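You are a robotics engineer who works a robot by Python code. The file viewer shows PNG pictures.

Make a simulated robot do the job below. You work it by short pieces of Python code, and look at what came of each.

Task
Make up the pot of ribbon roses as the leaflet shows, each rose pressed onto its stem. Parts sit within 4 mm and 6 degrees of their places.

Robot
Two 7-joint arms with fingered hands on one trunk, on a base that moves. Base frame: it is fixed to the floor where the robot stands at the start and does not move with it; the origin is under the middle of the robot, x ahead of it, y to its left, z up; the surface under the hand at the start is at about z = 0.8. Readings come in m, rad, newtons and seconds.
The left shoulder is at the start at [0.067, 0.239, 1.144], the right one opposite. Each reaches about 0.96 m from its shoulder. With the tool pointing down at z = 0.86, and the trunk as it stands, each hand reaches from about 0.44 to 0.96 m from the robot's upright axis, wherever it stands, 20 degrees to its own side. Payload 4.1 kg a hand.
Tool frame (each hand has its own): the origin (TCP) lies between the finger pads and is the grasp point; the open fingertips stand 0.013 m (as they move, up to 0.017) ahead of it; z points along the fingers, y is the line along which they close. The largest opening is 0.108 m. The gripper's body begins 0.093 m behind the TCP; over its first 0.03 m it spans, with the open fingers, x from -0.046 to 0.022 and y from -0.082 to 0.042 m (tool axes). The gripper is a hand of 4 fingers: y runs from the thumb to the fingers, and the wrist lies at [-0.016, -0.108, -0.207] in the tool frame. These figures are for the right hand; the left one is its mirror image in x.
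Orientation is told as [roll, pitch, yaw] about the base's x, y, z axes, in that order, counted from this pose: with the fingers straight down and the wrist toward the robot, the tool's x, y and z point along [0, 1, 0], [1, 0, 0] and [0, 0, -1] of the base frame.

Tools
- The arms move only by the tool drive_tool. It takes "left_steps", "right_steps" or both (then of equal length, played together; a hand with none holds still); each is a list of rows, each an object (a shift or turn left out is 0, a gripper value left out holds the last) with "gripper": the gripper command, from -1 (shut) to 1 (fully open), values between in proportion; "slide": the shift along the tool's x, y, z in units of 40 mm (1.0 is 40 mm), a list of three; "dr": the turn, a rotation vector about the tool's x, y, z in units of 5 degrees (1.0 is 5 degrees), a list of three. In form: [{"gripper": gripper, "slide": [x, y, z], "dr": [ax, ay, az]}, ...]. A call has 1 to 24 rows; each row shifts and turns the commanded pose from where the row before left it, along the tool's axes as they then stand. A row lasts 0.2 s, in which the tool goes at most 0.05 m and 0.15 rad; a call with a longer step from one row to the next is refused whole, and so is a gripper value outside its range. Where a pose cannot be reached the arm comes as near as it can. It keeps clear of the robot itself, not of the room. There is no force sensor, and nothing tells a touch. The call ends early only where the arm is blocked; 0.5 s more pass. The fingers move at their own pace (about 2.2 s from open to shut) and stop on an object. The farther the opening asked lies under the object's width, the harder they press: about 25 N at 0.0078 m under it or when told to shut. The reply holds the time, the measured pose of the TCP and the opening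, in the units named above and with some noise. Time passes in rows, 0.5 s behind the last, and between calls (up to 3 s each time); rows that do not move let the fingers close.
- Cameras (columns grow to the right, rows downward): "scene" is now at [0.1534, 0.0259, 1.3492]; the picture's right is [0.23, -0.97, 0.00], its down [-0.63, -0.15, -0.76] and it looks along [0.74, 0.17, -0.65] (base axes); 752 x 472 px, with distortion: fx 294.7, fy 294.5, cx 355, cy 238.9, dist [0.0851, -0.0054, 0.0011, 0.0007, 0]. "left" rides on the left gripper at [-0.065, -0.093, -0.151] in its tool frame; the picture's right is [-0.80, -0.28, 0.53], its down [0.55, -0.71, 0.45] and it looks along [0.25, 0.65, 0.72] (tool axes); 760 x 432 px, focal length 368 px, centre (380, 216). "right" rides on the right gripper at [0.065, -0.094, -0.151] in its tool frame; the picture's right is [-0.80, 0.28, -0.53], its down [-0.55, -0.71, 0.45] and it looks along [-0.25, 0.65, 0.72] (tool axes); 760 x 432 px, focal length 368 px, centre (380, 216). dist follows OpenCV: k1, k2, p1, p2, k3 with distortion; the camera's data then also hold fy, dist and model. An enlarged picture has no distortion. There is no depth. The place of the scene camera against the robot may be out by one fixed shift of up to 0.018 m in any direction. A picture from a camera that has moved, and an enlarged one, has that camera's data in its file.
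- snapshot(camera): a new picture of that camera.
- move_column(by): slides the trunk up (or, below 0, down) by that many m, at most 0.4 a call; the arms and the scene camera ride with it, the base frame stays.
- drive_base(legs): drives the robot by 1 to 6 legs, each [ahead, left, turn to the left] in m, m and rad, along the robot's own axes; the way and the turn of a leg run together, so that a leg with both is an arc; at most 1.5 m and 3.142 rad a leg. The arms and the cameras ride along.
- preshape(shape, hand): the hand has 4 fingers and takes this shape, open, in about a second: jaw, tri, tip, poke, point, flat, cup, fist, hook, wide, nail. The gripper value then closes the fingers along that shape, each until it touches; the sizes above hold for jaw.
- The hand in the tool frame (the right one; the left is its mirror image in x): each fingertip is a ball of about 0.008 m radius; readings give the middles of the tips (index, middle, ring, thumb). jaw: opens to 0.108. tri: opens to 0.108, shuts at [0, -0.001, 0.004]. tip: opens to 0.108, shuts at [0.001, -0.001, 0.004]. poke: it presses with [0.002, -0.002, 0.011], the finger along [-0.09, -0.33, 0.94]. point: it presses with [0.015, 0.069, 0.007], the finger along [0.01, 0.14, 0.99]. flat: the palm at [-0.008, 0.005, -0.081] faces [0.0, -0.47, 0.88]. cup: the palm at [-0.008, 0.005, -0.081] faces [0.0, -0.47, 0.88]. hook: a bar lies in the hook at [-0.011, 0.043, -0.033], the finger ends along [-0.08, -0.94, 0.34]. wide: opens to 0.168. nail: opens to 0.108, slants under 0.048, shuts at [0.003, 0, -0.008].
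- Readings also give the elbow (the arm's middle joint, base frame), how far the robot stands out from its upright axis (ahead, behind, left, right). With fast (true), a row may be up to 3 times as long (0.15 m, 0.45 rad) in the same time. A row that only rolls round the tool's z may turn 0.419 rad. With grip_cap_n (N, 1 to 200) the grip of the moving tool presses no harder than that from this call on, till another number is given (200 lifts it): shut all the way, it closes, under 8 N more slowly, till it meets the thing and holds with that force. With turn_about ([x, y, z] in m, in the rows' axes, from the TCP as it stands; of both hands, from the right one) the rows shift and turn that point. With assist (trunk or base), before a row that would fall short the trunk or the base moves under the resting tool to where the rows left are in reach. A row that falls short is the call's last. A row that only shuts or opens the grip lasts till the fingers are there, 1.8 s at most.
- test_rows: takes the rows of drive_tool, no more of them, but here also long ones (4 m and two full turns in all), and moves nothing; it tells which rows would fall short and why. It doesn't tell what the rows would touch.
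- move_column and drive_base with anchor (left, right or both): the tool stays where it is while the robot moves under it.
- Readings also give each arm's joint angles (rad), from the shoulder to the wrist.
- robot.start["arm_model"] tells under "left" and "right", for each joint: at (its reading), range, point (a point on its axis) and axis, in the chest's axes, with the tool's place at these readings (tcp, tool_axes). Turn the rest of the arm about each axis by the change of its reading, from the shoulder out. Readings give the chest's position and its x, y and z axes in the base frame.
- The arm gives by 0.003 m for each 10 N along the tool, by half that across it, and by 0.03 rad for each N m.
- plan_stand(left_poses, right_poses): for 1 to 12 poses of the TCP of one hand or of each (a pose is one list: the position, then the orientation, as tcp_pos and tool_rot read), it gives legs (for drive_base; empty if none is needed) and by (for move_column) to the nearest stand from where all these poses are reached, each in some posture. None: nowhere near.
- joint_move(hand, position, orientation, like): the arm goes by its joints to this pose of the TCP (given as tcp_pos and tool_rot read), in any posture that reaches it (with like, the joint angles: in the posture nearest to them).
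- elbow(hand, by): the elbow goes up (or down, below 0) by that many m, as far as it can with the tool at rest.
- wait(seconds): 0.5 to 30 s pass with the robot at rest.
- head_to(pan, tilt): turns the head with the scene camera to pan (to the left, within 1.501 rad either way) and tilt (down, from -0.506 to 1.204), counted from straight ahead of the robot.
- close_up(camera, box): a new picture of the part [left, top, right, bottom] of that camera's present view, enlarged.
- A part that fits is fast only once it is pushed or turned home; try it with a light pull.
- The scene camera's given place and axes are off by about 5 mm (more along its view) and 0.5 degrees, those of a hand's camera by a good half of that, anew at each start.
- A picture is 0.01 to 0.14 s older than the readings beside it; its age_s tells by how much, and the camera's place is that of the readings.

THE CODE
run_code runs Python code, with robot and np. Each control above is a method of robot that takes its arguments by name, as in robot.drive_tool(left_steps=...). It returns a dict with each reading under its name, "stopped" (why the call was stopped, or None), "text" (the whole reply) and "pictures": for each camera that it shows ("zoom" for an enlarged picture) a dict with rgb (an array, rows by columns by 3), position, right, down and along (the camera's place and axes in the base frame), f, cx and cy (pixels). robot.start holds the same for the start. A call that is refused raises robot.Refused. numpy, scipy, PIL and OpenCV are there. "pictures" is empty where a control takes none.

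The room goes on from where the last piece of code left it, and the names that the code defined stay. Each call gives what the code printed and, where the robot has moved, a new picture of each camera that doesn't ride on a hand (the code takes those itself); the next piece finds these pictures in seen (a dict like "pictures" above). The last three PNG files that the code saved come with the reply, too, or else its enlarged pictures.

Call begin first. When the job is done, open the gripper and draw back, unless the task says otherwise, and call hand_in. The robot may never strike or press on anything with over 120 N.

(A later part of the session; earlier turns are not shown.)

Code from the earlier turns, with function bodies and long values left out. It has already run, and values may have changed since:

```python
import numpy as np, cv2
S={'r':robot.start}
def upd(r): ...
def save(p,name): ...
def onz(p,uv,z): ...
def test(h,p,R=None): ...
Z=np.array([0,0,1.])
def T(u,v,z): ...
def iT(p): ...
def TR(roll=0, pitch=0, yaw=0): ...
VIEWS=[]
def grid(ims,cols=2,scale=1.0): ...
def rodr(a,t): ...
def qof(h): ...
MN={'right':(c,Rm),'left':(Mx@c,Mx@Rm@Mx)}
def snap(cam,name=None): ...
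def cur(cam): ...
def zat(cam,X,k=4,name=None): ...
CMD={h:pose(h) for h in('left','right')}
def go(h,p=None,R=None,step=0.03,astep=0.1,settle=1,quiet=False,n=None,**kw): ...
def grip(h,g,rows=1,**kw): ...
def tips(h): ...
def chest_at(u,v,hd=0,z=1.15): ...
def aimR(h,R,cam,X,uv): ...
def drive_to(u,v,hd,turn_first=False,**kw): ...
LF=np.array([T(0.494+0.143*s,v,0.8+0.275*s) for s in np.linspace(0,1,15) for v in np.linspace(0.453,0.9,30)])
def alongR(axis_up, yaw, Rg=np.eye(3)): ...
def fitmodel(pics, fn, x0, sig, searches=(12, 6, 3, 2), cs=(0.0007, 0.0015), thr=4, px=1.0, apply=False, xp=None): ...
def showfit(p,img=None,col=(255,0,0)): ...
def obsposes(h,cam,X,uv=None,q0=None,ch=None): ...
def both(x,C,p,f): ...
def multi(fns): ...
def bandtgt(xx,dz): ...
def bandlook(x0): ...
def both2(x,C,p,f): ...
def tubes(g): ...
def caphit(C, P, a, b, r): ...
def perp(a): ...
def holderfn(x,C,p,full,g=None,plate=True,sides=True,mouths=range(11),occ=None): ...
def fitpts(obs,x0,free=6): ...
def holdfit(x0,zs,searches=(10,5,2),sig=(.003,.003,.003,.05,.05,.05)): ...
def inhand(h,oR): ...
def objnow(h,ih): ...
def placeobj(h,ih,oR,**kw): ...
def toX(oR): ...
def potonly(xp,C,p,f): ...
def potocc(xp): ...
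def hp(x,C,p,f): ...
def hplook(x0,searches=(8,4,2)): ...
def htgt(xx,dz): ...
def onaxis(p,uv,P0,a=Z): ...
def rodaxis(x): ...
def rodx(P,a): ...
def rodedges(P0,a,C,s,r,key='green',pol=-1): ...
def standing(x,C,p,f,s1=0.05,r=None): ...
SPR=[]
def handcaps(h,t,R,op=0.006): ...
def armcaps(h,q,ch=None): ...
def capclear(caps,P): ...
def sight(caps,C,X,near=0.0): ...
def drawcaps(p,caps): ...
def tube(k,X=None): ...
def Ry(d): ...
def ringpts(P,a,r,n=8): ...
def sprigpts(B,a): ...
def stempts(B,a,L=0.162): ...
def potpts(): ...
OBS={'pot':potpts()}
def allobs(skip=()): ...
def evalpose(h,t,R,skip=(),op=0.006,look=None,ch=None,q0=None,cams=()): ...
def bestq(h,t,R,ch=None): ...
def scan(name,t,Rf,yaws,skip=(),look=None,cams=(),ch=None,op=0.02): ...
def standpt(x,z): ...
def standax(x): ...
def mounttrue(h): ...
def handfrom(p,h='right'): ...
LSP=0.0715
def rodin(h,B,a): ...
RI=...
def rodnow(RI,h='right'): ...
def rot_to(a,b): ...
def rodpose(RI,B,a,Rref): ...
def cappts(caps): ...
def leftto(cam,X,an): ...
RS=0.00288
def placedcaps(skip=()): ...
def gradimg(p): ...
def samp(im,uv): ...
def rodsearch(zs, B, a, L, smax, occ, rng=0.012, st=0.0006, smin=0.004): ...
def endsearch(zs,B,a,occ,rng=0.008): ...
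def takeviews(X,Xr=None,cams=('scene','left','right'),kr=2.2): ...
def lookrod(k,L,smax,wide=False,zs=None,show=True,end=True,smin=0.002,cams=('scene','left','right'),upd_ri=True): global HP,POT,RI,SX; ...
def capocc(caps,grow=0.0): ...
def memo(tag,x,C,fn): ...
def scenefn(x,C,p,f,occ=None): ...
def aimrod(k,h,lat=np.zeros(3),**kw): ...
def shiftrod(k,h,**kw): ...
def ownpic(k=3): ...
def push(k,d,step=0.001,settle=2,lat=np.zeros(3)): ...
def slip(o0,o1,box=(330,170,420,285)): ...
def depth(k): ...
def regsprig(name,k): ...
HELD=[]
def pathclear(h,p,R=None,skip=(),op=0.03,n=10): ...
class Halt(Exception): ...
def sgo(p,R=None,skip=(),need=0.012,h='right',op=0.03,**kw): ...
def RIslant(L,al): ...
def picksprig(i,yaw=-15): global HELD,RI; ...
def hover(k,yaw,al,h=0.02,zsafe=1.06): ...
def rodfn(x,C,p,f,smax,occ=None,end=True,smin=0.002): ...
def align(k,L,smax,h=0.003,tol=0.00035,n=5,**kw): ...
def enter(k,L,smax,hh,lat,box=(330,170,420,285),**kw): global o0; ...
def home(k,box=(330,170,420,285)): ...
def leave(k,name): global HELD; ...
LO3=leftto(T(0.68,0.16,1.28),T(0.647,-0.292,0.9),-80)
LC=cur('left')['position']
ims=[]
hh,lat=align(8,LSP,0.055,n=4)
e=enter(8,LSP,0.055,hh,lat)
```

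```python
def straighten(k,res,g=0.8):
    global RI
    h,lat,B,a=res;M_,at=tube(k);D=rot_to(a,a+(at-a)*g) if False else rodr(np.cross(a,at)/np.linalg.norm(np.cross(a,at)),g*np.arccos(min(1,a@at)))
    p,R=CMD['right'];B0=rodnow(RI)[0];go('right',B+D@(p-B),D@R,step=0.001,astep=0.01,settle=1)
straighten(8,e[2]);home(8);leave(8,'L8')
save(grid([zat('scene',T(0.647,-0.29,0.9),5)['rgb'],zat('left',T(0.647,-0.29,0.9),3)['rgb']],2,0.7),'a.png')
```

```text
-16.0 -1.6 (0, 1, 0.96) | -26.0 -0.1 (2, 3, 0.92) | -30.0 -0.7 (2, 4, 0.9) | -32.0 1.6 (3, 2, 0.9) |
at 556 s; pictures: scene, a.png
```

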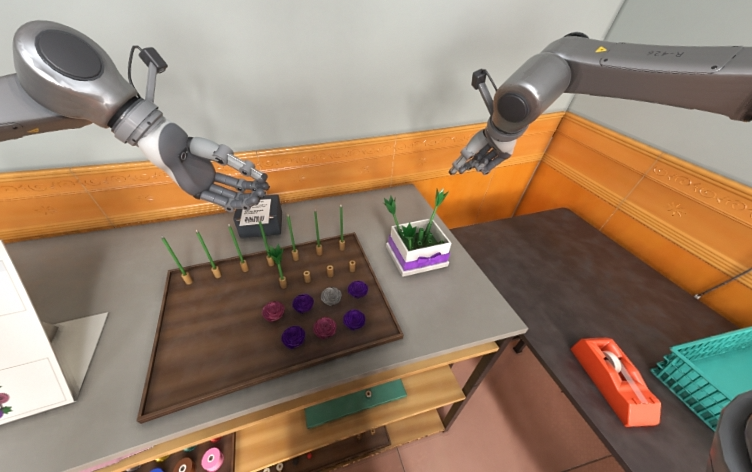

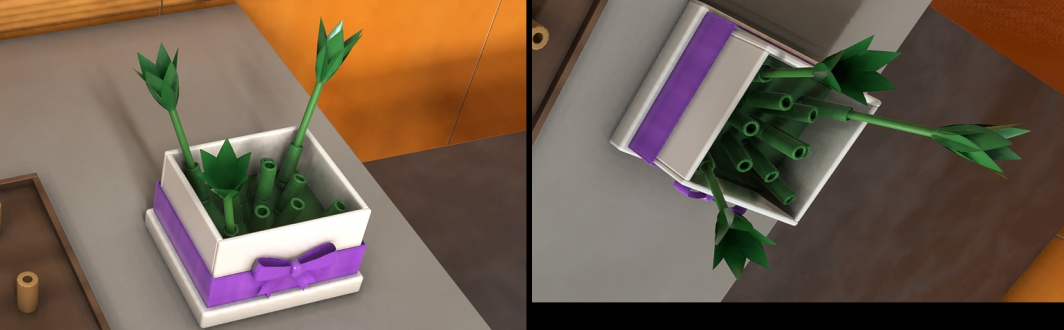

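```python
PIN=np.array([0.0013,0.0,0.0035])
def finecentre(x,zp,s0,s1,n=2):
    # x: standing rod; own-camera look at the rod between heights s0..s1, shift so that the rod passes the pinch
    for it in range(n+1):
        z=zat('right',standpt(x,(s0+s1)/2),4);z['cs']=(1e-5,1e-5)
        a=standax(x);P=standpt(x,zp);m=np.cross(a,P-z['position']);m/=np.linalg.norm(m)
        y,info=fitmodel([z],multi(lambda y,C,p,f:[rodedges(standpt(x,s0)+m*y[0],a,C,np.linspace(0,s1-s0,10),RS,'green',-1)]),[0.],[0.003],searches=(22,8,3))
        t,Rt=handfrom(z);e=(P+m*y[0]-(t+Rt@PIN))@m
        nn=np.cross(a,Rt[:,1]);nn/=np.linalg.norm(nn)
        print('off %.2f mm'%(e*1000),'m.n %.2f'%(m@nn),info)
        if info[0][2]<12: save(showfit(z),'c.png');raise Halt('rod not seen')
        if abs(e)<0.0004 or it==n: break
        go('right',CMD['right'][0]+m*e*0.9,step=0.002,settle=3)
    return z
def picksprig(i,yaw=-15):
    global RI,HELD
    nm='sprig%d'%i;HELD=[]
    if abs(S['r']['right_opening']-0.023)>0.005: grip('right',-0.55)
    Rg=alongR(standax(SPR[i]),yaw,Ry(35));pg=standpt(SPR[i],0.879)-Rg@PIN;pre=pg-Rg[:,2]*0.05
    sgo(np.r_[pre[:2],1.03],Rg,settle=0);sgo(pre,skip=[nm],need=0.005,step=0.02,settle=3)
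    zs=[zat('right',standpt(SPR[i],0.87),2),zat('scene',standpt(SPR[i],0.88),6)]
    x,info=fitmodel(zs,multi(lambda x,C,p,f:standing(x,C,p,f,r=0.00287)),SPR[i][:4],[.002,.002,.03,.03],searches=(14,6,2));print(x*1000,info)
    if info[0][2]<28 or np.linalg.norm(x[:2]-SPR[i][:2])>0.004: save(grid([showfit(z) for z in zs],2,0.7),'a.png');raise Halt('sprig not where expected')
    SPR[i][:4]=x;t,Rt=handfrom(zs[0]);off=t-CMD['right'][0];print('hand-CMD',iT(off)*1000)
    pg=standpt(SPR[i],0.879)-Rg@PIN-off*0.8
    go('right',pg,step=0.01,settle=3)
    z=finecentre(SPR[i],0.879,0.879,0.887);save(showfit(z),'a.png')
    grip('right',-0.8,rows=1,grip_cap_n=6)
    r=grip('right',-1,rows=8,grip_cap_n=6);print(r['right_opening'],tips('right')[[0,3]].tolist())
    go('right',CMD['right'][0]+[0,0,0.05],step=0.005,settle=2)
    del OBS[nm];RI=RIslant(LSP,35);HELD=[(RI[0],RI[0]+RI[1]*0.086,0.004),(RI[0]+RI[1]*0.11,RI[0]+RI[1]*0.12,0.02)]
    save(grid([ownpic()['rgb'],zat('scene',CMD['right'][0]-[0,0,0.02],6)['rgb']],2,0.7),'b.png')
go('left',LO3[0]+T(0,0.12,0.08))
picksprig(0,-5)
```

```text
dev right [-1.9  2.4  1. ] [-5.  0.  1.]
dev right [-2.1  2.   1.8] [-3. -1.  1.]
[638.0809  77.3539  -7.6617  -3.6086] [('right', 40, 40, 0.15), ('scene', 40, 40, 0.07)]
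hand-CMD [-1.844   1.7755  1.4566]
off -0.05 mm m.n 0.94 [('right', 20, 20, 0.42)]
0.0003 [[1.9, 8.7, 5.2], [0.9, -8.6, 3.6]]
at 572 s; pictures: scene, a.png, b.png
```

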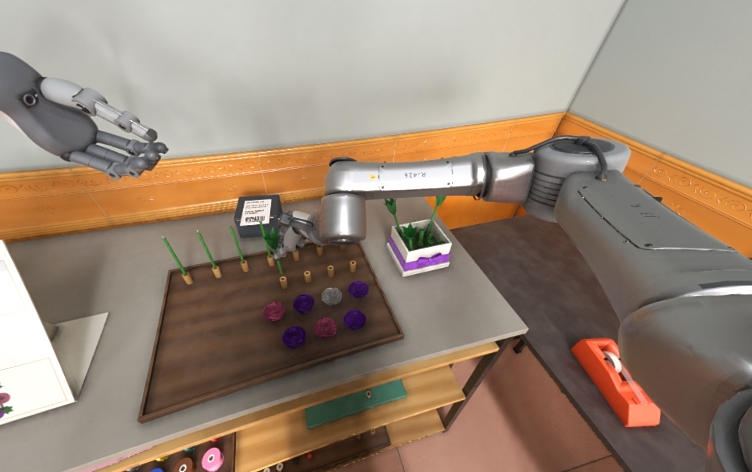

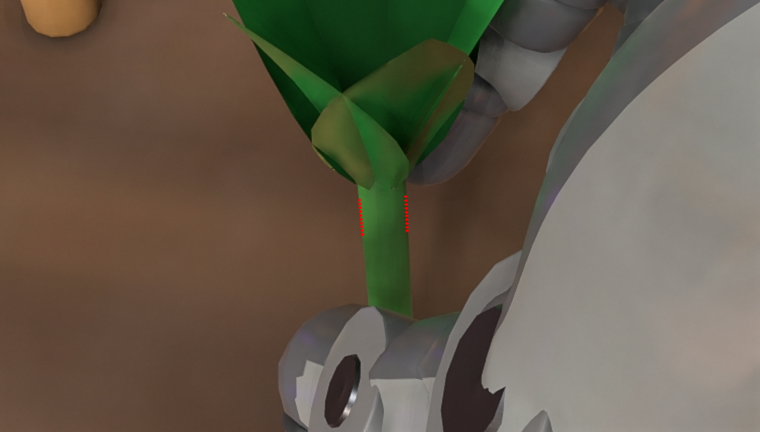

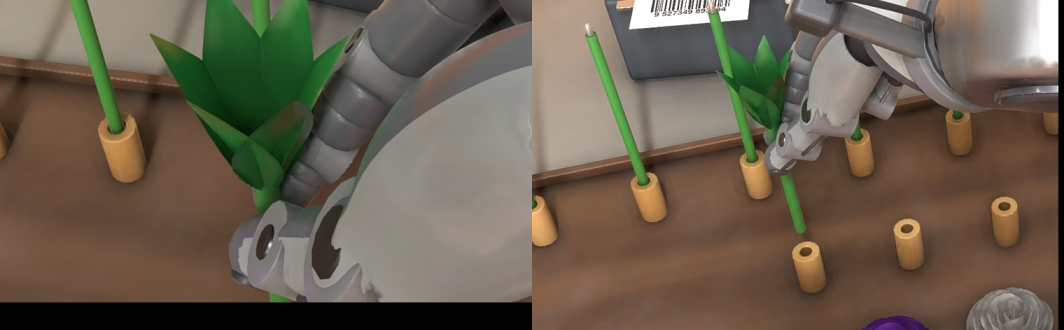

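```python
o0=ownpic();upd(robot.wait(seconds=2));o1=ownpic();print(slip(o0,o1),S['r']['right_opening'],tips('right')[[0,3]].tolist())
M_,a=tube(9)
for yaw in(-120,-100,-40,-20,0,20,30):
    p1,R1=rodpose(RI,M_+a*0.02,a,alongR(a,yaw,Ry(35)));b=bestq('right',p1,R1)
    print(yaw,None if b is None else (round(b[0],2),b[1].round(2)))
print(qof('right'))
```

```text
(0, 0, 1.0) 0.0003 [[1.9, 8.7, 5.2], [0.9, -8.6, 3.6]]
-120 (np.float64(0.61), array([ 1.57,  1.35, -1.82,  1.91, -2.06,  1.4 ,  0.27]))
-100 (np.float64(0.45), array([ 1.52,  1.47, -1.82,  2.06, -2.35,  1.25,  0.15]))
-40 (np.float64(0.16), array([ 0.14,  1.61, -0.46,  1.9 , -2.55,  0.26, -0.95]))
-20 (np.float64(-0.09), array([-0.03,  1.44, -0.45,  1.9 ,  0.51,  0.01,  1.84]))
0 (np.float64(0.39), array([ 0.37,  1.55, -0.97,  1.66,  0.38,  0.49,  1.85]))
20 (np.float64(0.79), array([ 0.62,  1.47, -1.2 ,  1.36,  0.13,  0.89,  1.89]))
30 (np.float64(0.93), array([ 0.72,  1.41, -1.27,  1.21,  0.04,  1.08,  1.86]))
[ 1.22   0.834 -1.283  1.794 -2.407  0.817 -1.34 ]
at 574 s; pictures: scene, 1068_zoom.png, 1070_zoom.png
```

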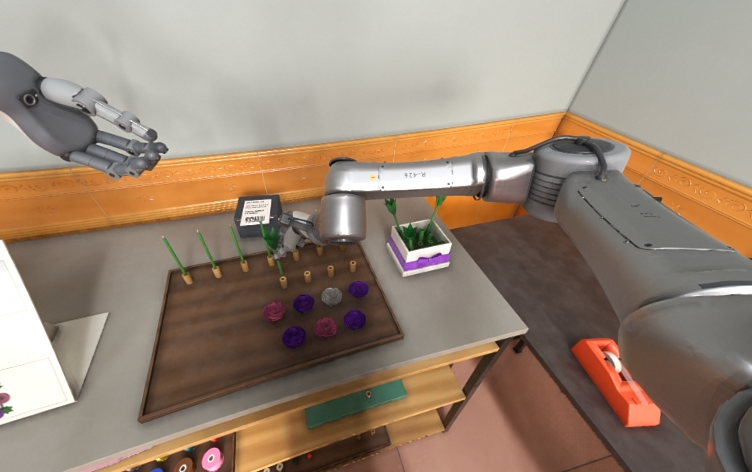

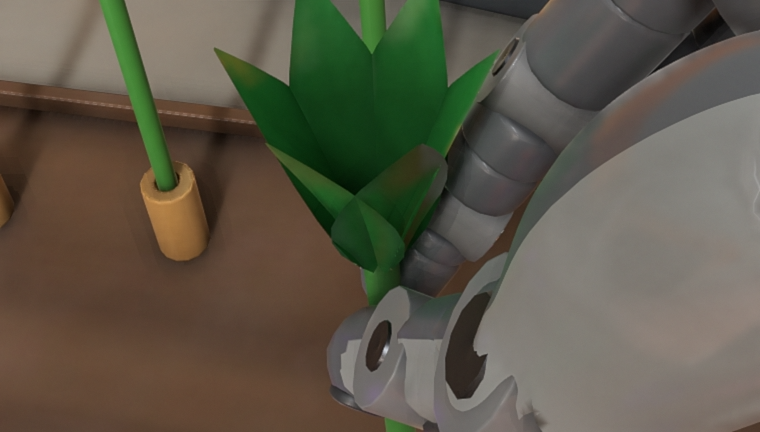

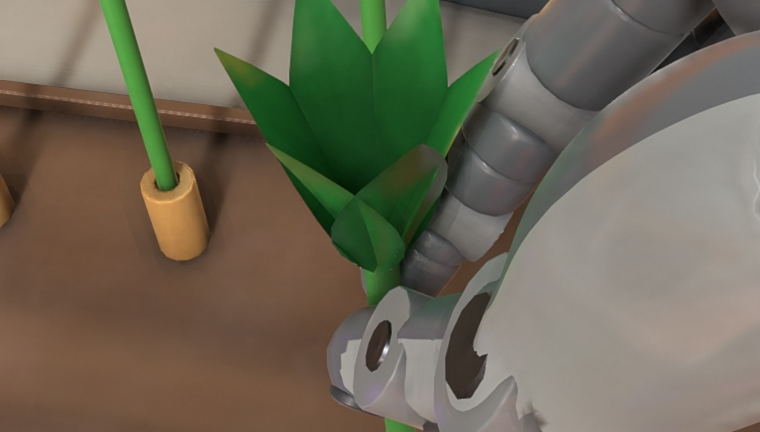

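```python
go('right',np.r_[CMD['right'][0][:2],1.08],step=0.02,settle=0)
sgo(T(0.68,-0.2,1.09),alongR(Z,-50,Ry(35)),astep=0.07,step=0.025,settle=0)
sgo(T(0.64,-0.3,1.09),alongR(Z,-103,Ry(35)),astep=0.07,step=0.025,settle=0)
hover(9,-103,35,zsafe=1.07)
go('left',*LO3,settle=3)
res=lookrod(9,LSP,0.055,True);c0=S['crop']
save(grid([z['rgb'] for z in S['zs']],2,0.7),'b.png')
```

```text
[ 1.22   1.484 -1.414  2.063 -2.328  1.393  0.047]
h 22.21 lat [0.51 2.56 0.89] |2.76| ang 2.12 deg [ 0.4 -2.  -0.6] [('scene', 223, 213, 0.18), ('left', 243, 183, 0.14), ('right', 182, 82, 0.18)] H [ 647.9 -293.6  840.2    0.1]
at 590 s; pictures: scene, a.png, b.png
```

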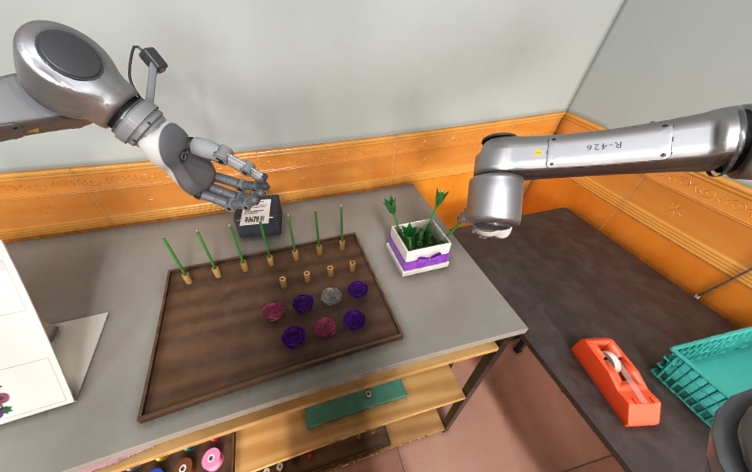

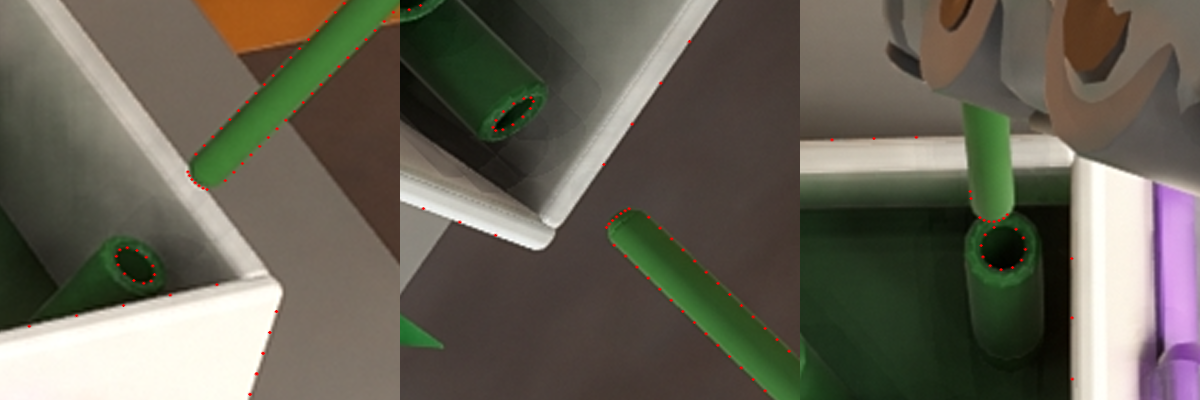

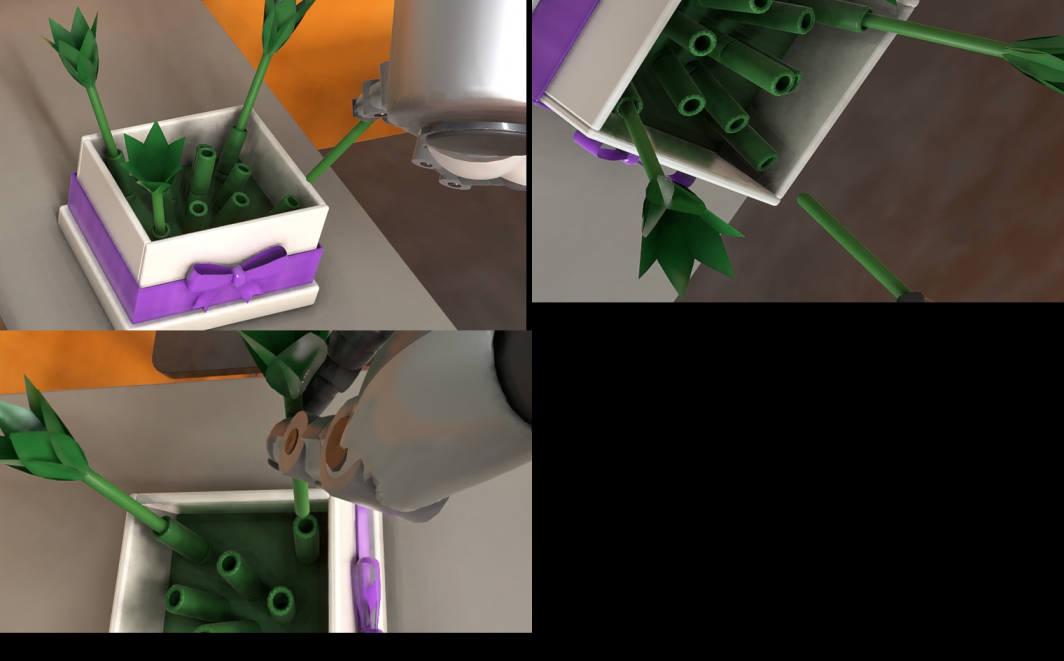

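```python
aimrod(9,0.005,settle=4);res=lookrod(9,LSP,0.055)
hh,lat=align(9,LSP,0.055)
e=enter(9,LSP,0.055,hh,lat)
```

```text
h 4.94 lat [0.69 1.26 0.54] |1.54| ang 0.64 deg [-0.3 -0.5 -0.2] [('scene', 209, 199, 0.17), ('left', 238, 185, 0.17), ('right', 173, 83, 0.23)] H [ 647.6 -293.2  840.3   -0.2]
h 3.14 lat [0.39 0.08 0.12] |0.42| ang 0.47 deg [-0.3 -0.3 -0.2] [('scene', 206, 195, 0.15), ('left', 232, 177, 0.19), ('right', 169, 78, 0.19)] H [ 647.2 -292.9  840.3   -0.6]
h 3.27 lat [-0.42 -0.18 -0.15] |0.48| ang 0.57 deg [-0.3 -0.4 -0.2] [('scene', 200, 190, 0.18), ('left', 229, 177, 0.16), ('right', 166, 74, 0.17)] H [ 647.3 -293.2  840.3   -0.7]
h 2.41 lat [-0.05  0.01 -0.01] |0.05| ang 0.51 deg [-0.4 -0.3 -0.2] [('scene', 200, 192, 0.17), ('left', 229, 177, 0.15), ('right', 166, 75, 0.19)] H [ 647.3 -293.4  840.3   -0.6]
depth -5.0 dev 0.5 0.7 slip (-1, -1, 0.99)
h -5.22 lat [ 0.27 -0.51 -0.09] |0.58| ang 0.32 deg [-0.2 -0.2 -0.1] [('scene', 191, 183, 0.14), ('left', 221, 170, 0.17), ('right', 159, 65, 0.23)] H [ 647.3 -292.9  840.4   -1. ]
at 598 s; pictures: scene, a.png
```

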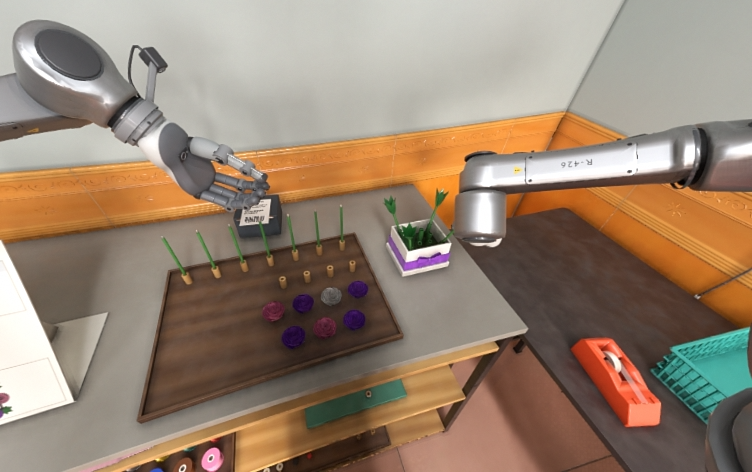

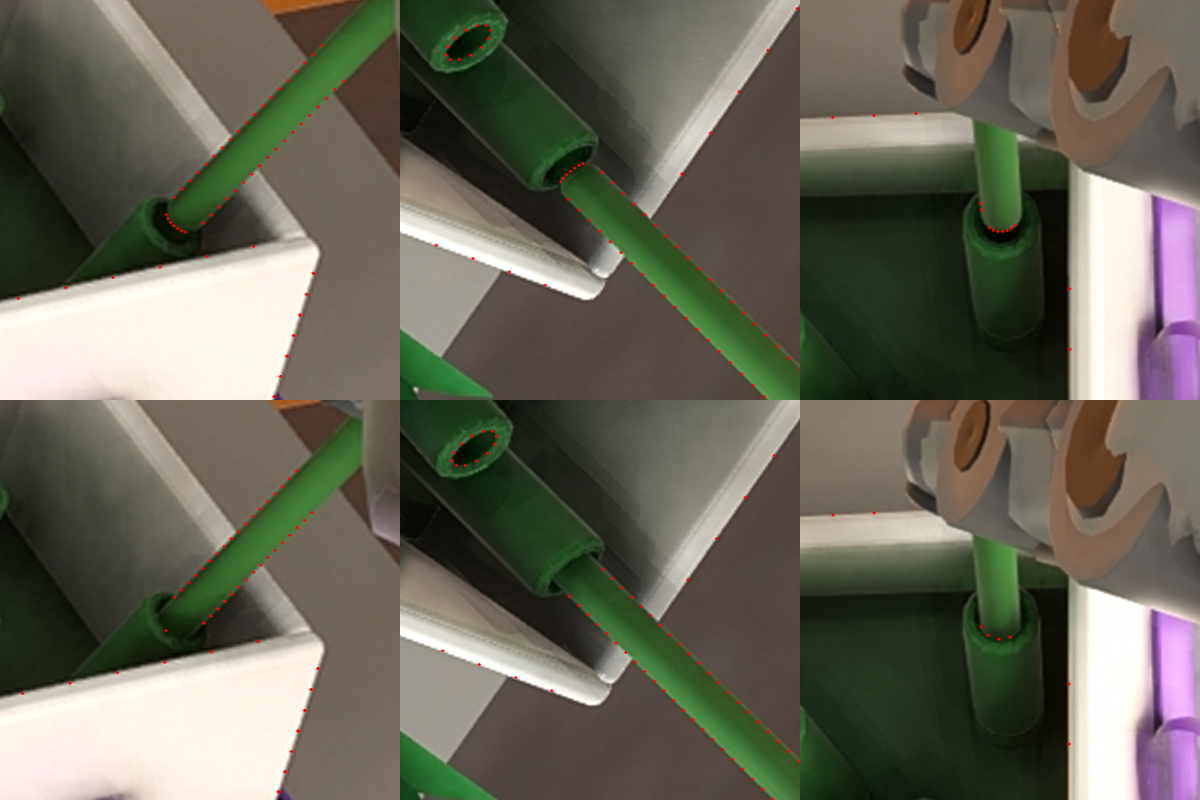

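```python
home(9);leave(9,'L9')
sgo(T(0.64,-0.3,1.1),alongR(Z,-90,Ry(25)),settle=0);sgo(T(0.62,-0.15,1.1),TR(0,0,-30),settle=2)
save(grid([zat('scene',T(0.647,-0.29,0.9),4.5)['rgb'],zat('left',T(0.647,-0.29,0.9),3)['rgb']],2,0.7),'a.png')
z1=zat('scene',T(0.725,0.0,0.89),4,'b.png');z2=zat('scene',T(0.725,0.22,0.89),4);z3=snap('right','c.png')
```

```text
-16.0 0.9 (-3, -1, 0.96) | -26.0 1.9 (-3, -1, 0.95) | -30.0 -1.0 (-5, -2, 0.92) | -32.0 1.7 (-5, -4, 0.93) |
at 613 s; pictures: scene, a.png, b.png, c.png
```

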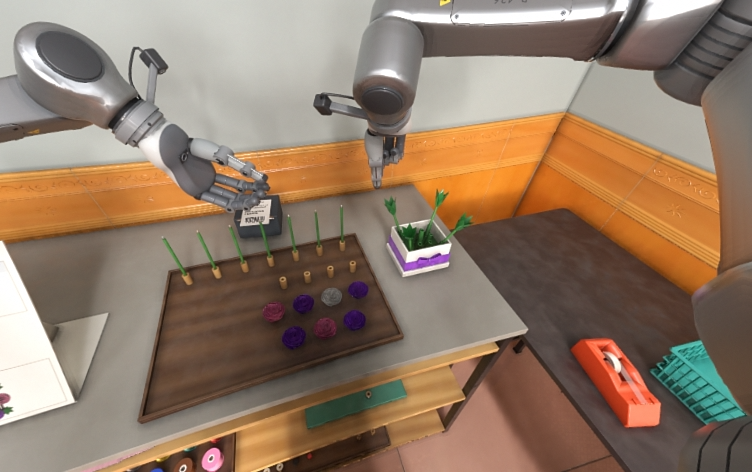

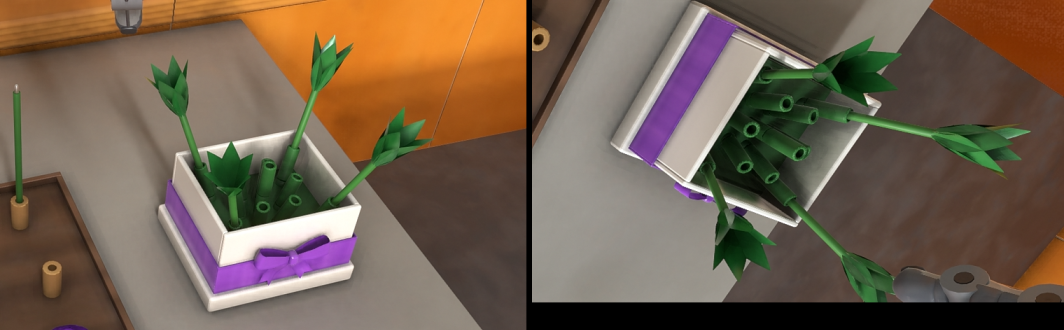

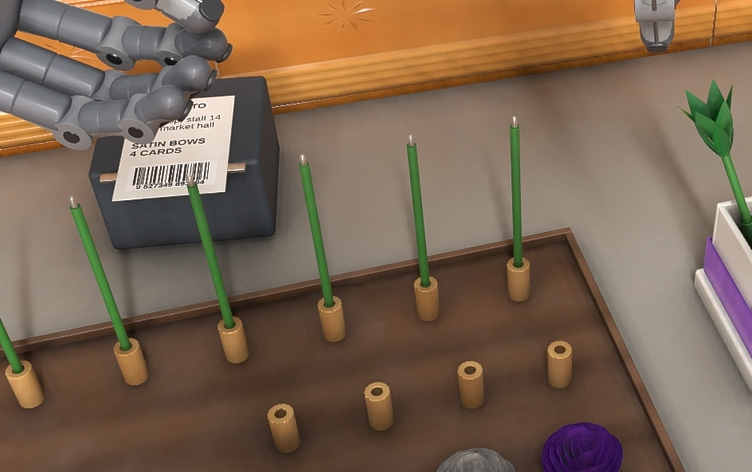

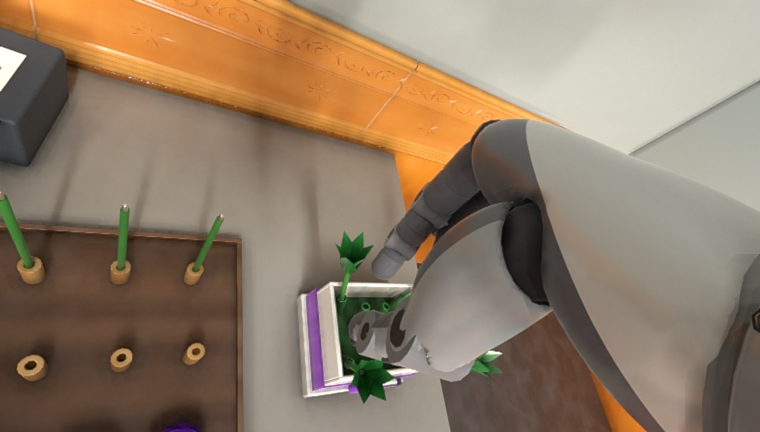

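```python
STM=[]
for i in range(7):
    P=onz(z1,[None,(14,368),(127,347),(231,325),(331,304),(426,285),(518,265)][i],0.8365) if i else T(0.7223,0.2984,0.8365)
    pics=[z1 if i>2 else z2]+[VIEWS[j]['full'] for j in(4,12,0)]+([z3] if i>3 else [])
    x,info=fitmodel(pics,multi(lambda x,C,p,f:standing(x,C,p,f,0.12,0.00287)),np.r_[iT(P)[:2],0,0],[.002,.002,.02,.02],searches=(5,3,2));print(x*1000,info);STM.append(x)
    OBS['stem%d'%i]=stempts(standpt(x,0.8075),standax(x),0.165)
P=standpt(STM[6],0.8365);print('green top',iT(onaxis(z1,(515,126),P,standax(STM[6]))),'pin top',iT(onaxis(z1,(515,116),P,standax(STM[6]))))
for i in(6,3,0): scan('pick%d'%i,standpt(STM[i],0.945),lambda y:TR(0,0,y),range(-90,40,15),['stem%d'%i],op=0.025)
SC=cur('scene')['position']
for k in range(7):
    M_,a=tube(k);scan('tube%d'%k,M_+a*0.108,lambda y:alongR(a,y),range(-120,40,20),[],M_+a*0.005,[SC,LC])
    print('   placed',[round(sight(placedcaps(),C,M_+a*s)*1000) for C in(SC,LC) for s in(0,0.02,0.04)])
```

```text
[719.7137 299.3701  -0.2721  -3.5177] [('scene', 40, 40, 0.31), (None, 40, 23, 0.59), (None, 40, 39, 0.24), (None, 40, 40, 0.45)]
[721.5494 233.6849  -4.4405  -4.5294] [('scene', 40, 40, 0.29), (None, 40, 40, 0.1), (None, 40, 40, 0.19), (None, 40, 40, 0.37)]
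[721.3866 166.6269  -2.8862  -2.4668] [('scene', 40, 40, 0.27), (None, 40, 40, 0.14), (None, 40, 40, 0.22), (None, 40, 40, 0.34)]
[722.364  100.6172  -1.3099  -1.5832] [('scene', 40, 40, 0.14), (None, 40, 40, 0.23), (None, 40, 40, 0.18), (None, 40, 40, 0.18)]
[723.471   34.7771   1.3264  -1.4438] [('scene', 40, 40, 0.22), (None, 40, 40, 0.2), (None, 40, 40, 0.25), (None, 40, 40, 0.29), ('right', 40, 35, 0.11)]
[724.5729 -31.1934   1.4105  -2.0451] [('scene', 40, 40, 0.25), (None, 40, 40, 0.08), (None, 40, 40, 0.3), (None, 40, 40, 0.22), ('right', 40, 40, 0.11)]
[726.264  -97.4631   1.6295  -2.1195] [('scene', 40, 40, 0.21), (None, 40, 40, 0.07), (None, 40, 37, 0.34), (None, 40, 11, 0.28), ('right', 40, 40, 0.1)]
green top [ 0.7265 -0.0977  0.9575] pin top [ 0.7265 -0.0977  0.9653]
pick6: [-90: m0.40 c17 ] [-75: m0.50 c20 ] [-60: m0.55 c27 ] [-45: m0.67 c35 ] [-30: m0.80 c43 ] [-15: m0.83 c51 ] [0: m0.83 c57 ] [15: m0.57 c52 ] 
pick3: [-75: m0.37 c13 ] [-60: m0.45 c9 ] [-45: m0.56 c10 ] [-30: m0.69 c16 ] [-15: m0.80 c23 ] [0: m0.87 c27 ] [15: m0.82 c27 ] [30: m0.45 c30 ] 
pick0: [-15: m0.15 c24 ] [0: m0.31 c27 ] [15: m0.40 c27 ] [30: m0.35 c30 ] 
tube0: [-120: m0.28 c52 69,58] [-100: m0.37 c55 65,57] [-80: m0.47 c55 61,57] [-60: m0.57 c51 58,59] [-40: m0.75 c52 56,63] [-20: m0.78 c54 57,67] [0: m0.61 c56 59,69] 
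   placed [13, 19, 30, 32, 36, 41]
tube1: [-120: m0.21 c20 55,19] [-100: m0.28 c27 58,12] [-80: m0.36 c28 53,23] [-60: m0.41 c22 49,2] [-40: m0.52 c14 45,35] [-20: m0.69 c10 44,41] [0: m0.73 c9 44,42] [20: m0.44 c9 47,36] 
   placed [-8, -15, -7, 33, 35, 34]
tube2: [-100: m0.20 c-5 77,45] [-80: m0.36 c-2 74,43] [-60: m0.46 c5 71,44] [-40: m0.60 c12 68,47] [-20: m0.77 c18 68,51] [0: m0.39 c18 69,56] 
   placed [-9, 1, 16, 13, 5, 2]
tube3: [-100: m0.28 c-3 82,69] [-80: m0.45 c-3 80,68] [-60: m0.58 c-4 78,69] [-40: m0.76 c4 76,71] [-20: m0.55 c11 77,74] [20: m0.31 c17 80,76] 
   placed [13, 21, 32, 9, 9, 13]
tube4: [-120: m0.36 c16 78,78] [-100: m0.48 c19 75,77] [-80: m0.64 c25 72,77] [-60: m0.84 c20 70,78] [-40: m0.87 c12 70,81] [-20: m0.62 c7 71,83] [20: m0.42 c12 76,81] 
   placed [32, 36, 35, 31, 35, 42]
tube5: [-120: m0.47 c-1 57,71] [-100: m0.54 c-6 53,70] [-80: m0.65 c-2 49,71] [-60: m0.54 c5 47,74] [-40: m0.48 c12 48,77] [-20: m0.48 c17 50,80] [0: m0.36 c18 54,77] 
   placed [29, 29, 32, 22, 20, 23]
tube6: [-120: m0.37 c3 37,48] [-100: m0.39 c-2 38,48] [-80: m0.42 c-2 33,51] [-60: m0.44 c-3 22,55] [-40: m0.42 c4 14,59] [-20: m0.34 c11 27,61] [0: m0.36 c18 3,57] [20: m0.46 c17 34,52] 
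   placed [15, 12, 13, 19, 14, 9]
at 613 s; pictures: none, as the robot has not moved
```

```python
for v in(0.07,0.0,-0.06,-0.1):
    sc=T(0.144,v-0.027,1.41);print(v,[[round(sight(placedcaps(),sc,tube(k)[0]+tube(k)[1]*s)*1000) for s in(0,0.015,0.04)] for k in range(7)])
ch=chest_at(-0.006,-0.1,0,1.217);sc=T(0.144,-0.127,1.41)
for i in(6,4,3): scan('pick%d'%i,standpt(STM[i],0.945),lambda y:TR(0,0,y),range(-45,40,15),['stem%d'%i],op=0.025,ch=ch)
for k in(1,2,3,6,5):
    M_,a=tube(k);scan('tube%d'%k,M_+a*0.108,lambda y:alongR(a,y),range(-100,40,20),[],M_+a*0.005,[sc,LC],ch=ch)
```

```text
0.07 [[13, 18, 30], [-7, -13, -7], [-9, -2, 15], [13, 19, 32], [32, 35, 35], [29, 29, 32], [15, 13, 13]]
0.0 [[22, 25, 36], [-4, -8, -5], [1, 4, 19], [24, 29, 32], [32, 34, 32], [29, 29, 32], [20, 18, 17]]
-0.06 [[29, 32, 41], [2, -1, 0], [10, 12, 23], [29, 29, 32], [31, 33, 29], [29, 29, 32], [24, 22, 20]]
-0.1 [[33, 37, 44], [6, 3, 3], [16, 18, 27], [29, 29, 32], [30, 32, 27], [29, 29, 32], [26, 25, 22]]
pick6: [-45: m0.58 c35 ] [-30: m0.71 c43 ] [-15: m0.85 c51 ] [0: m0.89 c57 ] [15: m0.75 c52 ] [30: m0.36 c43 ] 
pick4: [-45: m0.24 c10 ] [-30: m0.41 c16 ] [-15: m0.52 c24 ] [0: m0.60 c27 ] [15: m0.66 c28 ] [30: m0.41 c30 ] 
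pick3: [-15: m0.27 c23 ] [0: m0.39 c27 ] [15: m0.47 c27 ] [30: m0.35 c30 ] 
tube1: [-100: m0.19 c27 58,12] [-80: m0.29 c28 60,23] [-60: m0.37 c22 55,2] [-40: m0.46 c14 51,35] [-20: m0.59 c10 47,41] [0: m0.76 c9 46,42] [20: m0.74 c9 47,36] 
tube2: [-80: m0.24 c-2 76,43] [-60: m0.37 c5 73,44] [-40: m0.51 c12 70,47] [-20: m0.66 c18 68,51] [0: m0.67 c18 68,56] [20: m0.21 c10 69,57] 
tube3: [-100: m0.20 c-3 81,69] [-80: m0.37 c-3 78,68] [-60: m0.50 c-4 75,69] [-40: m0.67 c4 73,71] [-20: m0.85 c11 73,74] [0: m0.49 c16 73,77] 
tube6: [-100: m0.38 c-2 29,48] [-80: m0.41 c-2 31,51] [-60: m0.42 c-3 28,55] [-40: m0.47 c4 10,59] [-20: m0.47 c11 -6,61] [0: m0.41 c18 11,57] [20: m0.42 c17 -13,52] 
tube5: [-100: m0.49 c-6 44,70] [-80: m0.54 c-2 39,71] [-60: m0.55 c5 36,74] [-40: m0.44 c12 34,77] [-20: m0.37 c17 35,80] [0: m0.37 c18 30,77] [20: m0.45 c10 44,74]
at 613 s; pictures: none, as the robot has not moved
```

```python
s=cur('scene')
for z in(0.78,0.7,0.6): print(z,iT(onz(s,(527,338),z)),iT(onz(s,(615,470),z)))
go('left',LO3[0]+T(0,0.05,0.1))
drive_to(-0.006,-0.09,0)
upd(robot.head_to(pan=-0.15,tilt=0.72))
print(iT(CMD['left'][0]),iT(CMD['right'][0]))
for cam in[T(0.68,0.16,1.28),T(0.66,0.2,1.3)]:
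    for m,an,pn,Rn,q in obsposes('left',cam,T(0.647,-0.292,0.9))[:6]:
        caps=handcaps('left',pn,Rn,0.02)+armcaps('left',q);print(iT(cam),round(m,2),an,iT(pn).round(2),q.round(2),round(capclear(caps,LF),3))
```

```text
0.78 [ 0.3675 -0.4319  0.78  ] [ 0.1436 -0.4028  0.78  ]
0.7 [ 0.3957 -0.4923  0.7   ] [ 0.1433 -0.4595  0.7   ]
0.6 [ 0.431  -0.5677  0.6   ] [ 0.143  -0.5303  0.6   ]
dev left [-1.2  2.9  0.7] [-2. -4.  0.]
base [-0.0023 -0.0909 -0.1146] None
[ 0.5858 -0.0397  1.2416] [ 0.6186 -0.3089  1.1008]
[0.68 0.16 1.28] 0.84 120 [ 0.73 -0.01  1.23] [ 1.67  0.9  -1.63  1.04 -0.15  1.17  0.91] 0.255
[0.68 0.16 1.28] 0.82 140 [ 0.71 -0.02  1.24] [ 1.66  0.95 -1.55  1.16 -0.2   1.18  0.63] 0.256
[0.68 0.16 1.28] 0.8 160 [ 0.67 -0.03  1.25] [ 1.63  1.01 -1.49  1.28 -0.26  1.21  0.34] 0.255
[0.68 0.16 1.28] 0.76 -180 [ 0.64 -0.02  1.25] [ 1.59  1.07 -1.43  1.38 -0.34  1.24  0.05] 0.25
[0.68 0.16 1.28] 0.73 -160 [ 0.61 -0.01  1.24] [ 1.54  1.12 -1.38  1.46 -0.42  1.28 -0.26] 0.244
[0.68 0.16 1.28] 0.69 -140 [0.59 0.01 1.22] [ 1.48  1.16 -1.35  1.51 -0.51  1.32 -0.59] 0.237
[0.66 0.2  1.3 ] 0.86 100 [0.74 0.04 1.23] [ 1.69  0.98 -1.69  1.04 -0.11  1.14  1.18] 0.254
[0.66 0.2  1.3 ] 0.84 120 [0.72 0.03 1.25] [ 1.68  1.02 -1.61  1.13 -0.15  1.16  0.9 ] 0.26
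[0.66 0.2  1.3 ] 0.82 140 [0.69 0.02 1.27] [ 1.66  1.07 -1.53  1.24 -0.2   1.19  0.62] 0.263
[0.66 0.2  1.3 ] 0.79 160 [0.66 0.01 1.27] [ 1.62  1.12 -1.46  1.35 -0.26  1.22  0.33] 0.264
[0.66 0.2  1.3 ] 0.75 -180 [0.62 0.02 1.27] [ 1.58  1.18 -1.4   1.45 -0.33  1.26  0.03] 0.262
[0.66 0.2  1.3 ] 0.71 -160 [0.6  0.03 1.26] [ 1.52  1.23 -1.35  1.52 -0.41  1.3  -0.28] 0.26
at 619 s; pictures: scene
```

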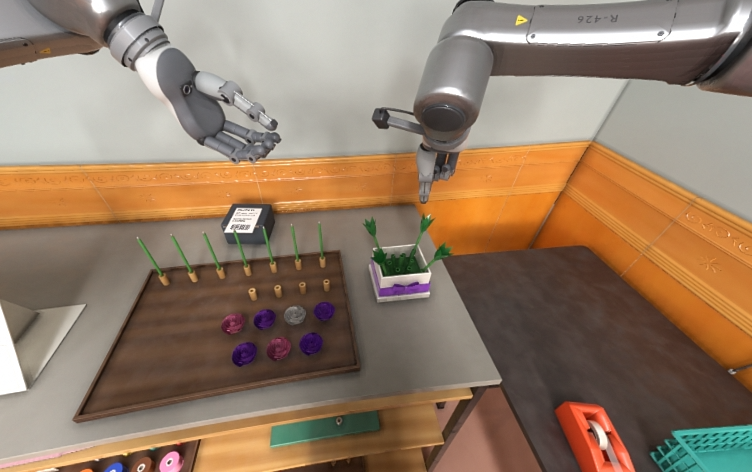

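```python
LAWAY=(T(0.52,0.36,1.27),LO3[1])
print(test('left',*LAWAY).split('\n')[0]);go('left',*LAWAY)
LST=0.1375
def stemapproach(i,yaw=0):
    global HELD
    nm='stem%d'%i;HELD=[]
    if abs(S['r']['right_opening']-0.02)>0.005: grip('right',-0.6)
    Rg=alongR(standax(STM[i]),yaw);pg=standpt(STM[i],0.945)-Rg@PIN;pre=pg+[0,0,0.045]
    sgo(np.r_[pre[:2],max(1.08,CMD['right'][0][2]-0.03)],Rg,settle=0);sgo(pre,skip=[nm],need=0.005,step=0.025,settle=3)
    zs=[zat('right',standpt(STM[i],0.91),2),zat('scene',standpt(STM[i],0.9),6)]
    x,info=fitmodel(zs,multi(lambda x,C,p,f:standing(x,C,p,f,0.115,0.00287)),STM[i][:4],[.002,.002,.02,.02],searches=(14,6,2));print(x*1000,info)
    save(grid([showfit(z) for z in zs],2,0.7),'a.png')
    if info[0][2]<25 or np.linalg.norm(x[:2]-STM[i][:2])>0.004: raise Halt('stem not where expected')
    STM[i][:4]=x;t,Rt=handfrom(zs[0]);off=t-CMD['right'][0];print('hand-CMD',iT(off)*1000)
    pg=standpt(STM[i],0.945)-Rg@PIN-off*0.8
    go('right',pg,step=0.01,settle=3)
    z=finecentre(STM[i],0.945,0.935,0.953);save(showfit(z),'b.png')
stemapproach(6)
```

```text
every row is in reach
[726.2071 -97.9459   1.2804  -1.6736] [('right', 40, 40, 0.09), ('scene', 40, 40, 0.17)]
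hand-CMD [ 0.8283 -0.6542 -1.6032]
off -0.22 mm m.n 0.82 [('right', 20, 20, 0.05)]
at 630 s; pictures: scene, a.png, b.png
```

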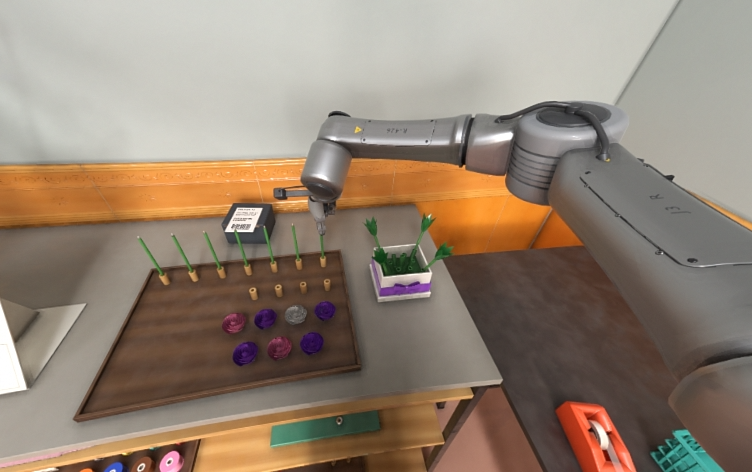

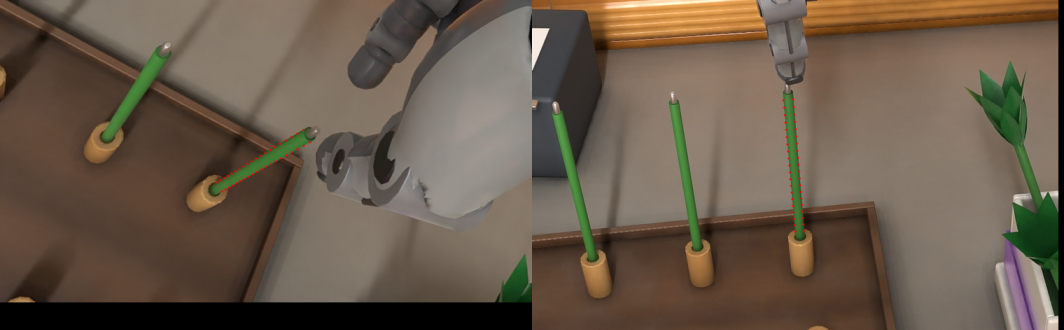

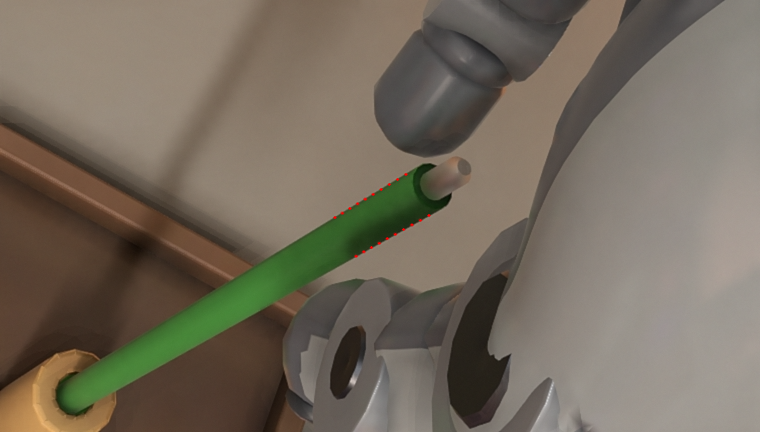

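```python
SBOX=(365,150,450,215)
def stemgrab(i):
    global RI,HELD
    grip('right',-0.8,rows=1,grip_cap_n=6)
    r=grip('right',-1,rows=8,grip_cap_n=6);print(r['right_opening'],tips('right')[[0,3]].tolist())
    a=ownpic()
    go('right',CMD['right'][0]+[0,0,0.05],step=0.005,settle=3)
    del OBS['stem%d'%i];RI=RIslant(LST,0);HELD=[(RI[0],RI[0]+RI[1]*0.13,0.006)]
    b=ownpic();upd(robot.wait(seconds=1.5));c=ownpic();print('drift',slip(b,c,SBOX))
    save(grid([a['rgb'],c['rgb'],zat('scene',CMD['right'][0]-[0,0,0.07],5)['rgb'],snap('right')['rgb']],2,0.7),'a.png')
stemgrab(6)
```

```text
0.0048 [[1.8, 8.4, 3.7], [0.6, -10.3, 3.2]]
dev right [ 1.2 -2.6  0.9] [-1. -4. -2.]
drift (0, 0, 1.0)
at 637 s; pictures: scene, a.png
```

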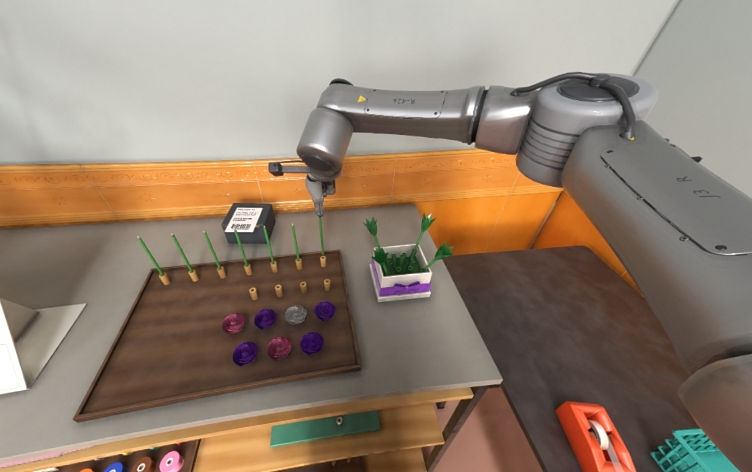

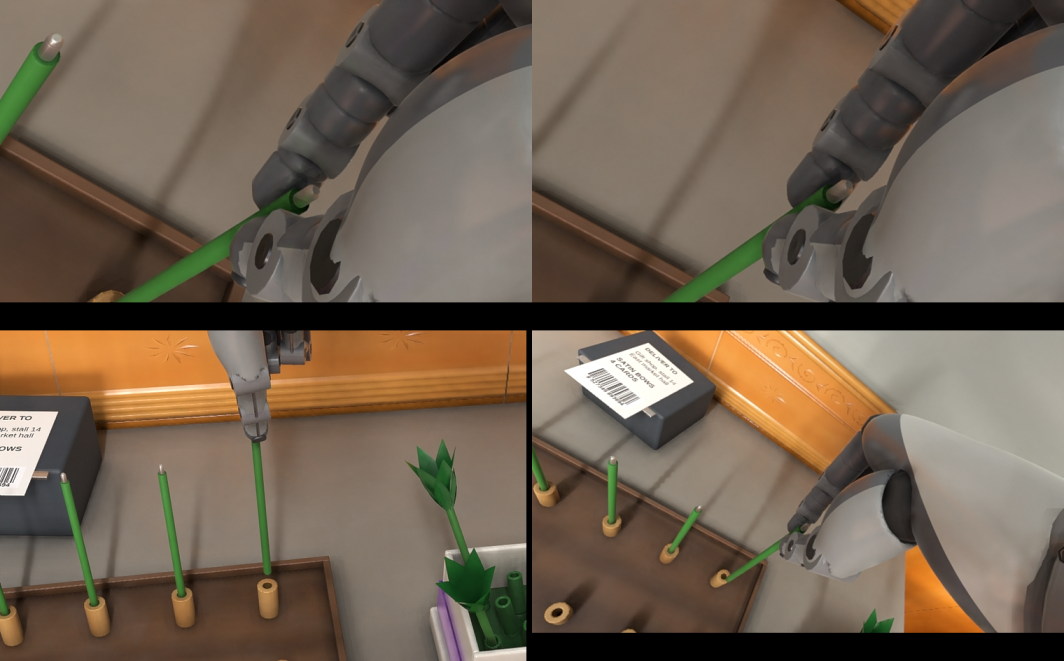

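```python
def lookfree(L,smax,rng=0.02,cams=('scene','right')):
    global RI,HELD
    B,a=rodnow(RI);zs=[zat(c,B+a*L*0.4,{'scene':6,'left':5,'right':2}[c]) for c in cams]
    o2=capocc(handcaps('right',*CMD['right']),0.001)
    B,a=rodsearch(zs,B,a,L,smax,o2,rng,0.0008);B=endsearch(zs,B,a,o2,0.006)
    x,info=fitmodel(zs,multi(lambda x,C,p,f:rodfn(x,C,p,f,smax,o2)),rodx(B,a),[.003,.003,.002,.05,.05],searches=(5,3))
    B,a=rodaxis(x);RI=rodin('right',B,a);HELD=[(RI[0],RI[0]+RI[1]*(L-0.005),0.005)]
    print('in hand',(RI[0]*1000).round(1),RI[1],info);save(grid([showfit(z) for z in zs],2,0.7),'b.png')
def hover(k,yaw,al,h=0.02,zsafe=1.06,out=0.05):
    M_,a=tube(k);Rr=alongR(a,yaw,Ry(al));p1,R1=rodpose(RI,M_+a*h,a,Rr);p2=p1+a*out
    p0=CMD['right'][0]
    go('right',np.r_[p0[:2],zsafe],step=0.025,settle=0)
    sgo(np.r_[p2[:2],max(zsafe,p2[2])],R1,step=0.025,astep=0.07,settle=0)
    sgo(p2,step=0.02,settle=0,need=0.008,op=0.006);sgo(p1,step=0.015,settle=3,need=0.004,op=0.006);print(qof('right'))
lookfree(LST,0.11)
```

```text
in hand [ -0.4  -7.9 138.2] [ 0.0069  0.0615 -0.9981] [('scene', 59, 59, 0.19), ('right', 57, 56, 0.23)]
at 637 s; pictures: b.png
```

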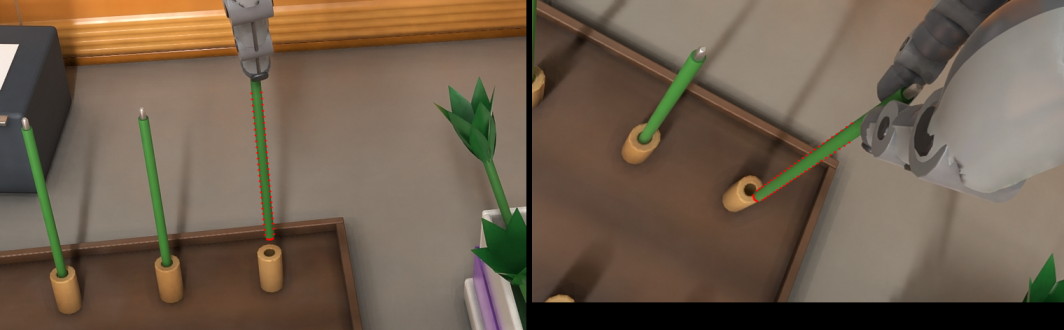

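```python
def leftto(cam,X,an):
    h='left';p,R=aimR(h,TR(0,0,0),cam,X,(570,190));w=(X-cam)/np.linalg.norm(X-cam);Rn=rodr(w,np.radians(an))@R;return cam-Rn@MN[h][0],Rn
def hovers(k,yaw): hover(k,yaw,0,h=0.02,zsafe=1.16,out=0.12)
hovers(3,-12)
go('left',*LO3,settle=3);print(qof('left'))
res=lookrod(3,0.135,0.1,True)
save(grid([z['rgb'] for z in S['zs']],2,0.7),'b.png')
```

```text
[ 1.414  1.066 -1.276  1.36  -1.733  1.203 -2.257]
[ 1.319  1.187 -1.225  1.442 -0.805  1.372 -1.655]
h 17.50 lat [ 4.52 -2.29 -1.55] |5.30| ang 1.71 deg [-1.6  0.5  0.5] [('scene', 244, 218, 0.16), ('left', 228, 164, 0.26), ('right', 207, 162, 0.18)] H [ 647.1 -292.7  840.3    0.5]
at 649 s; pictures: scene, a.png, b.png
```

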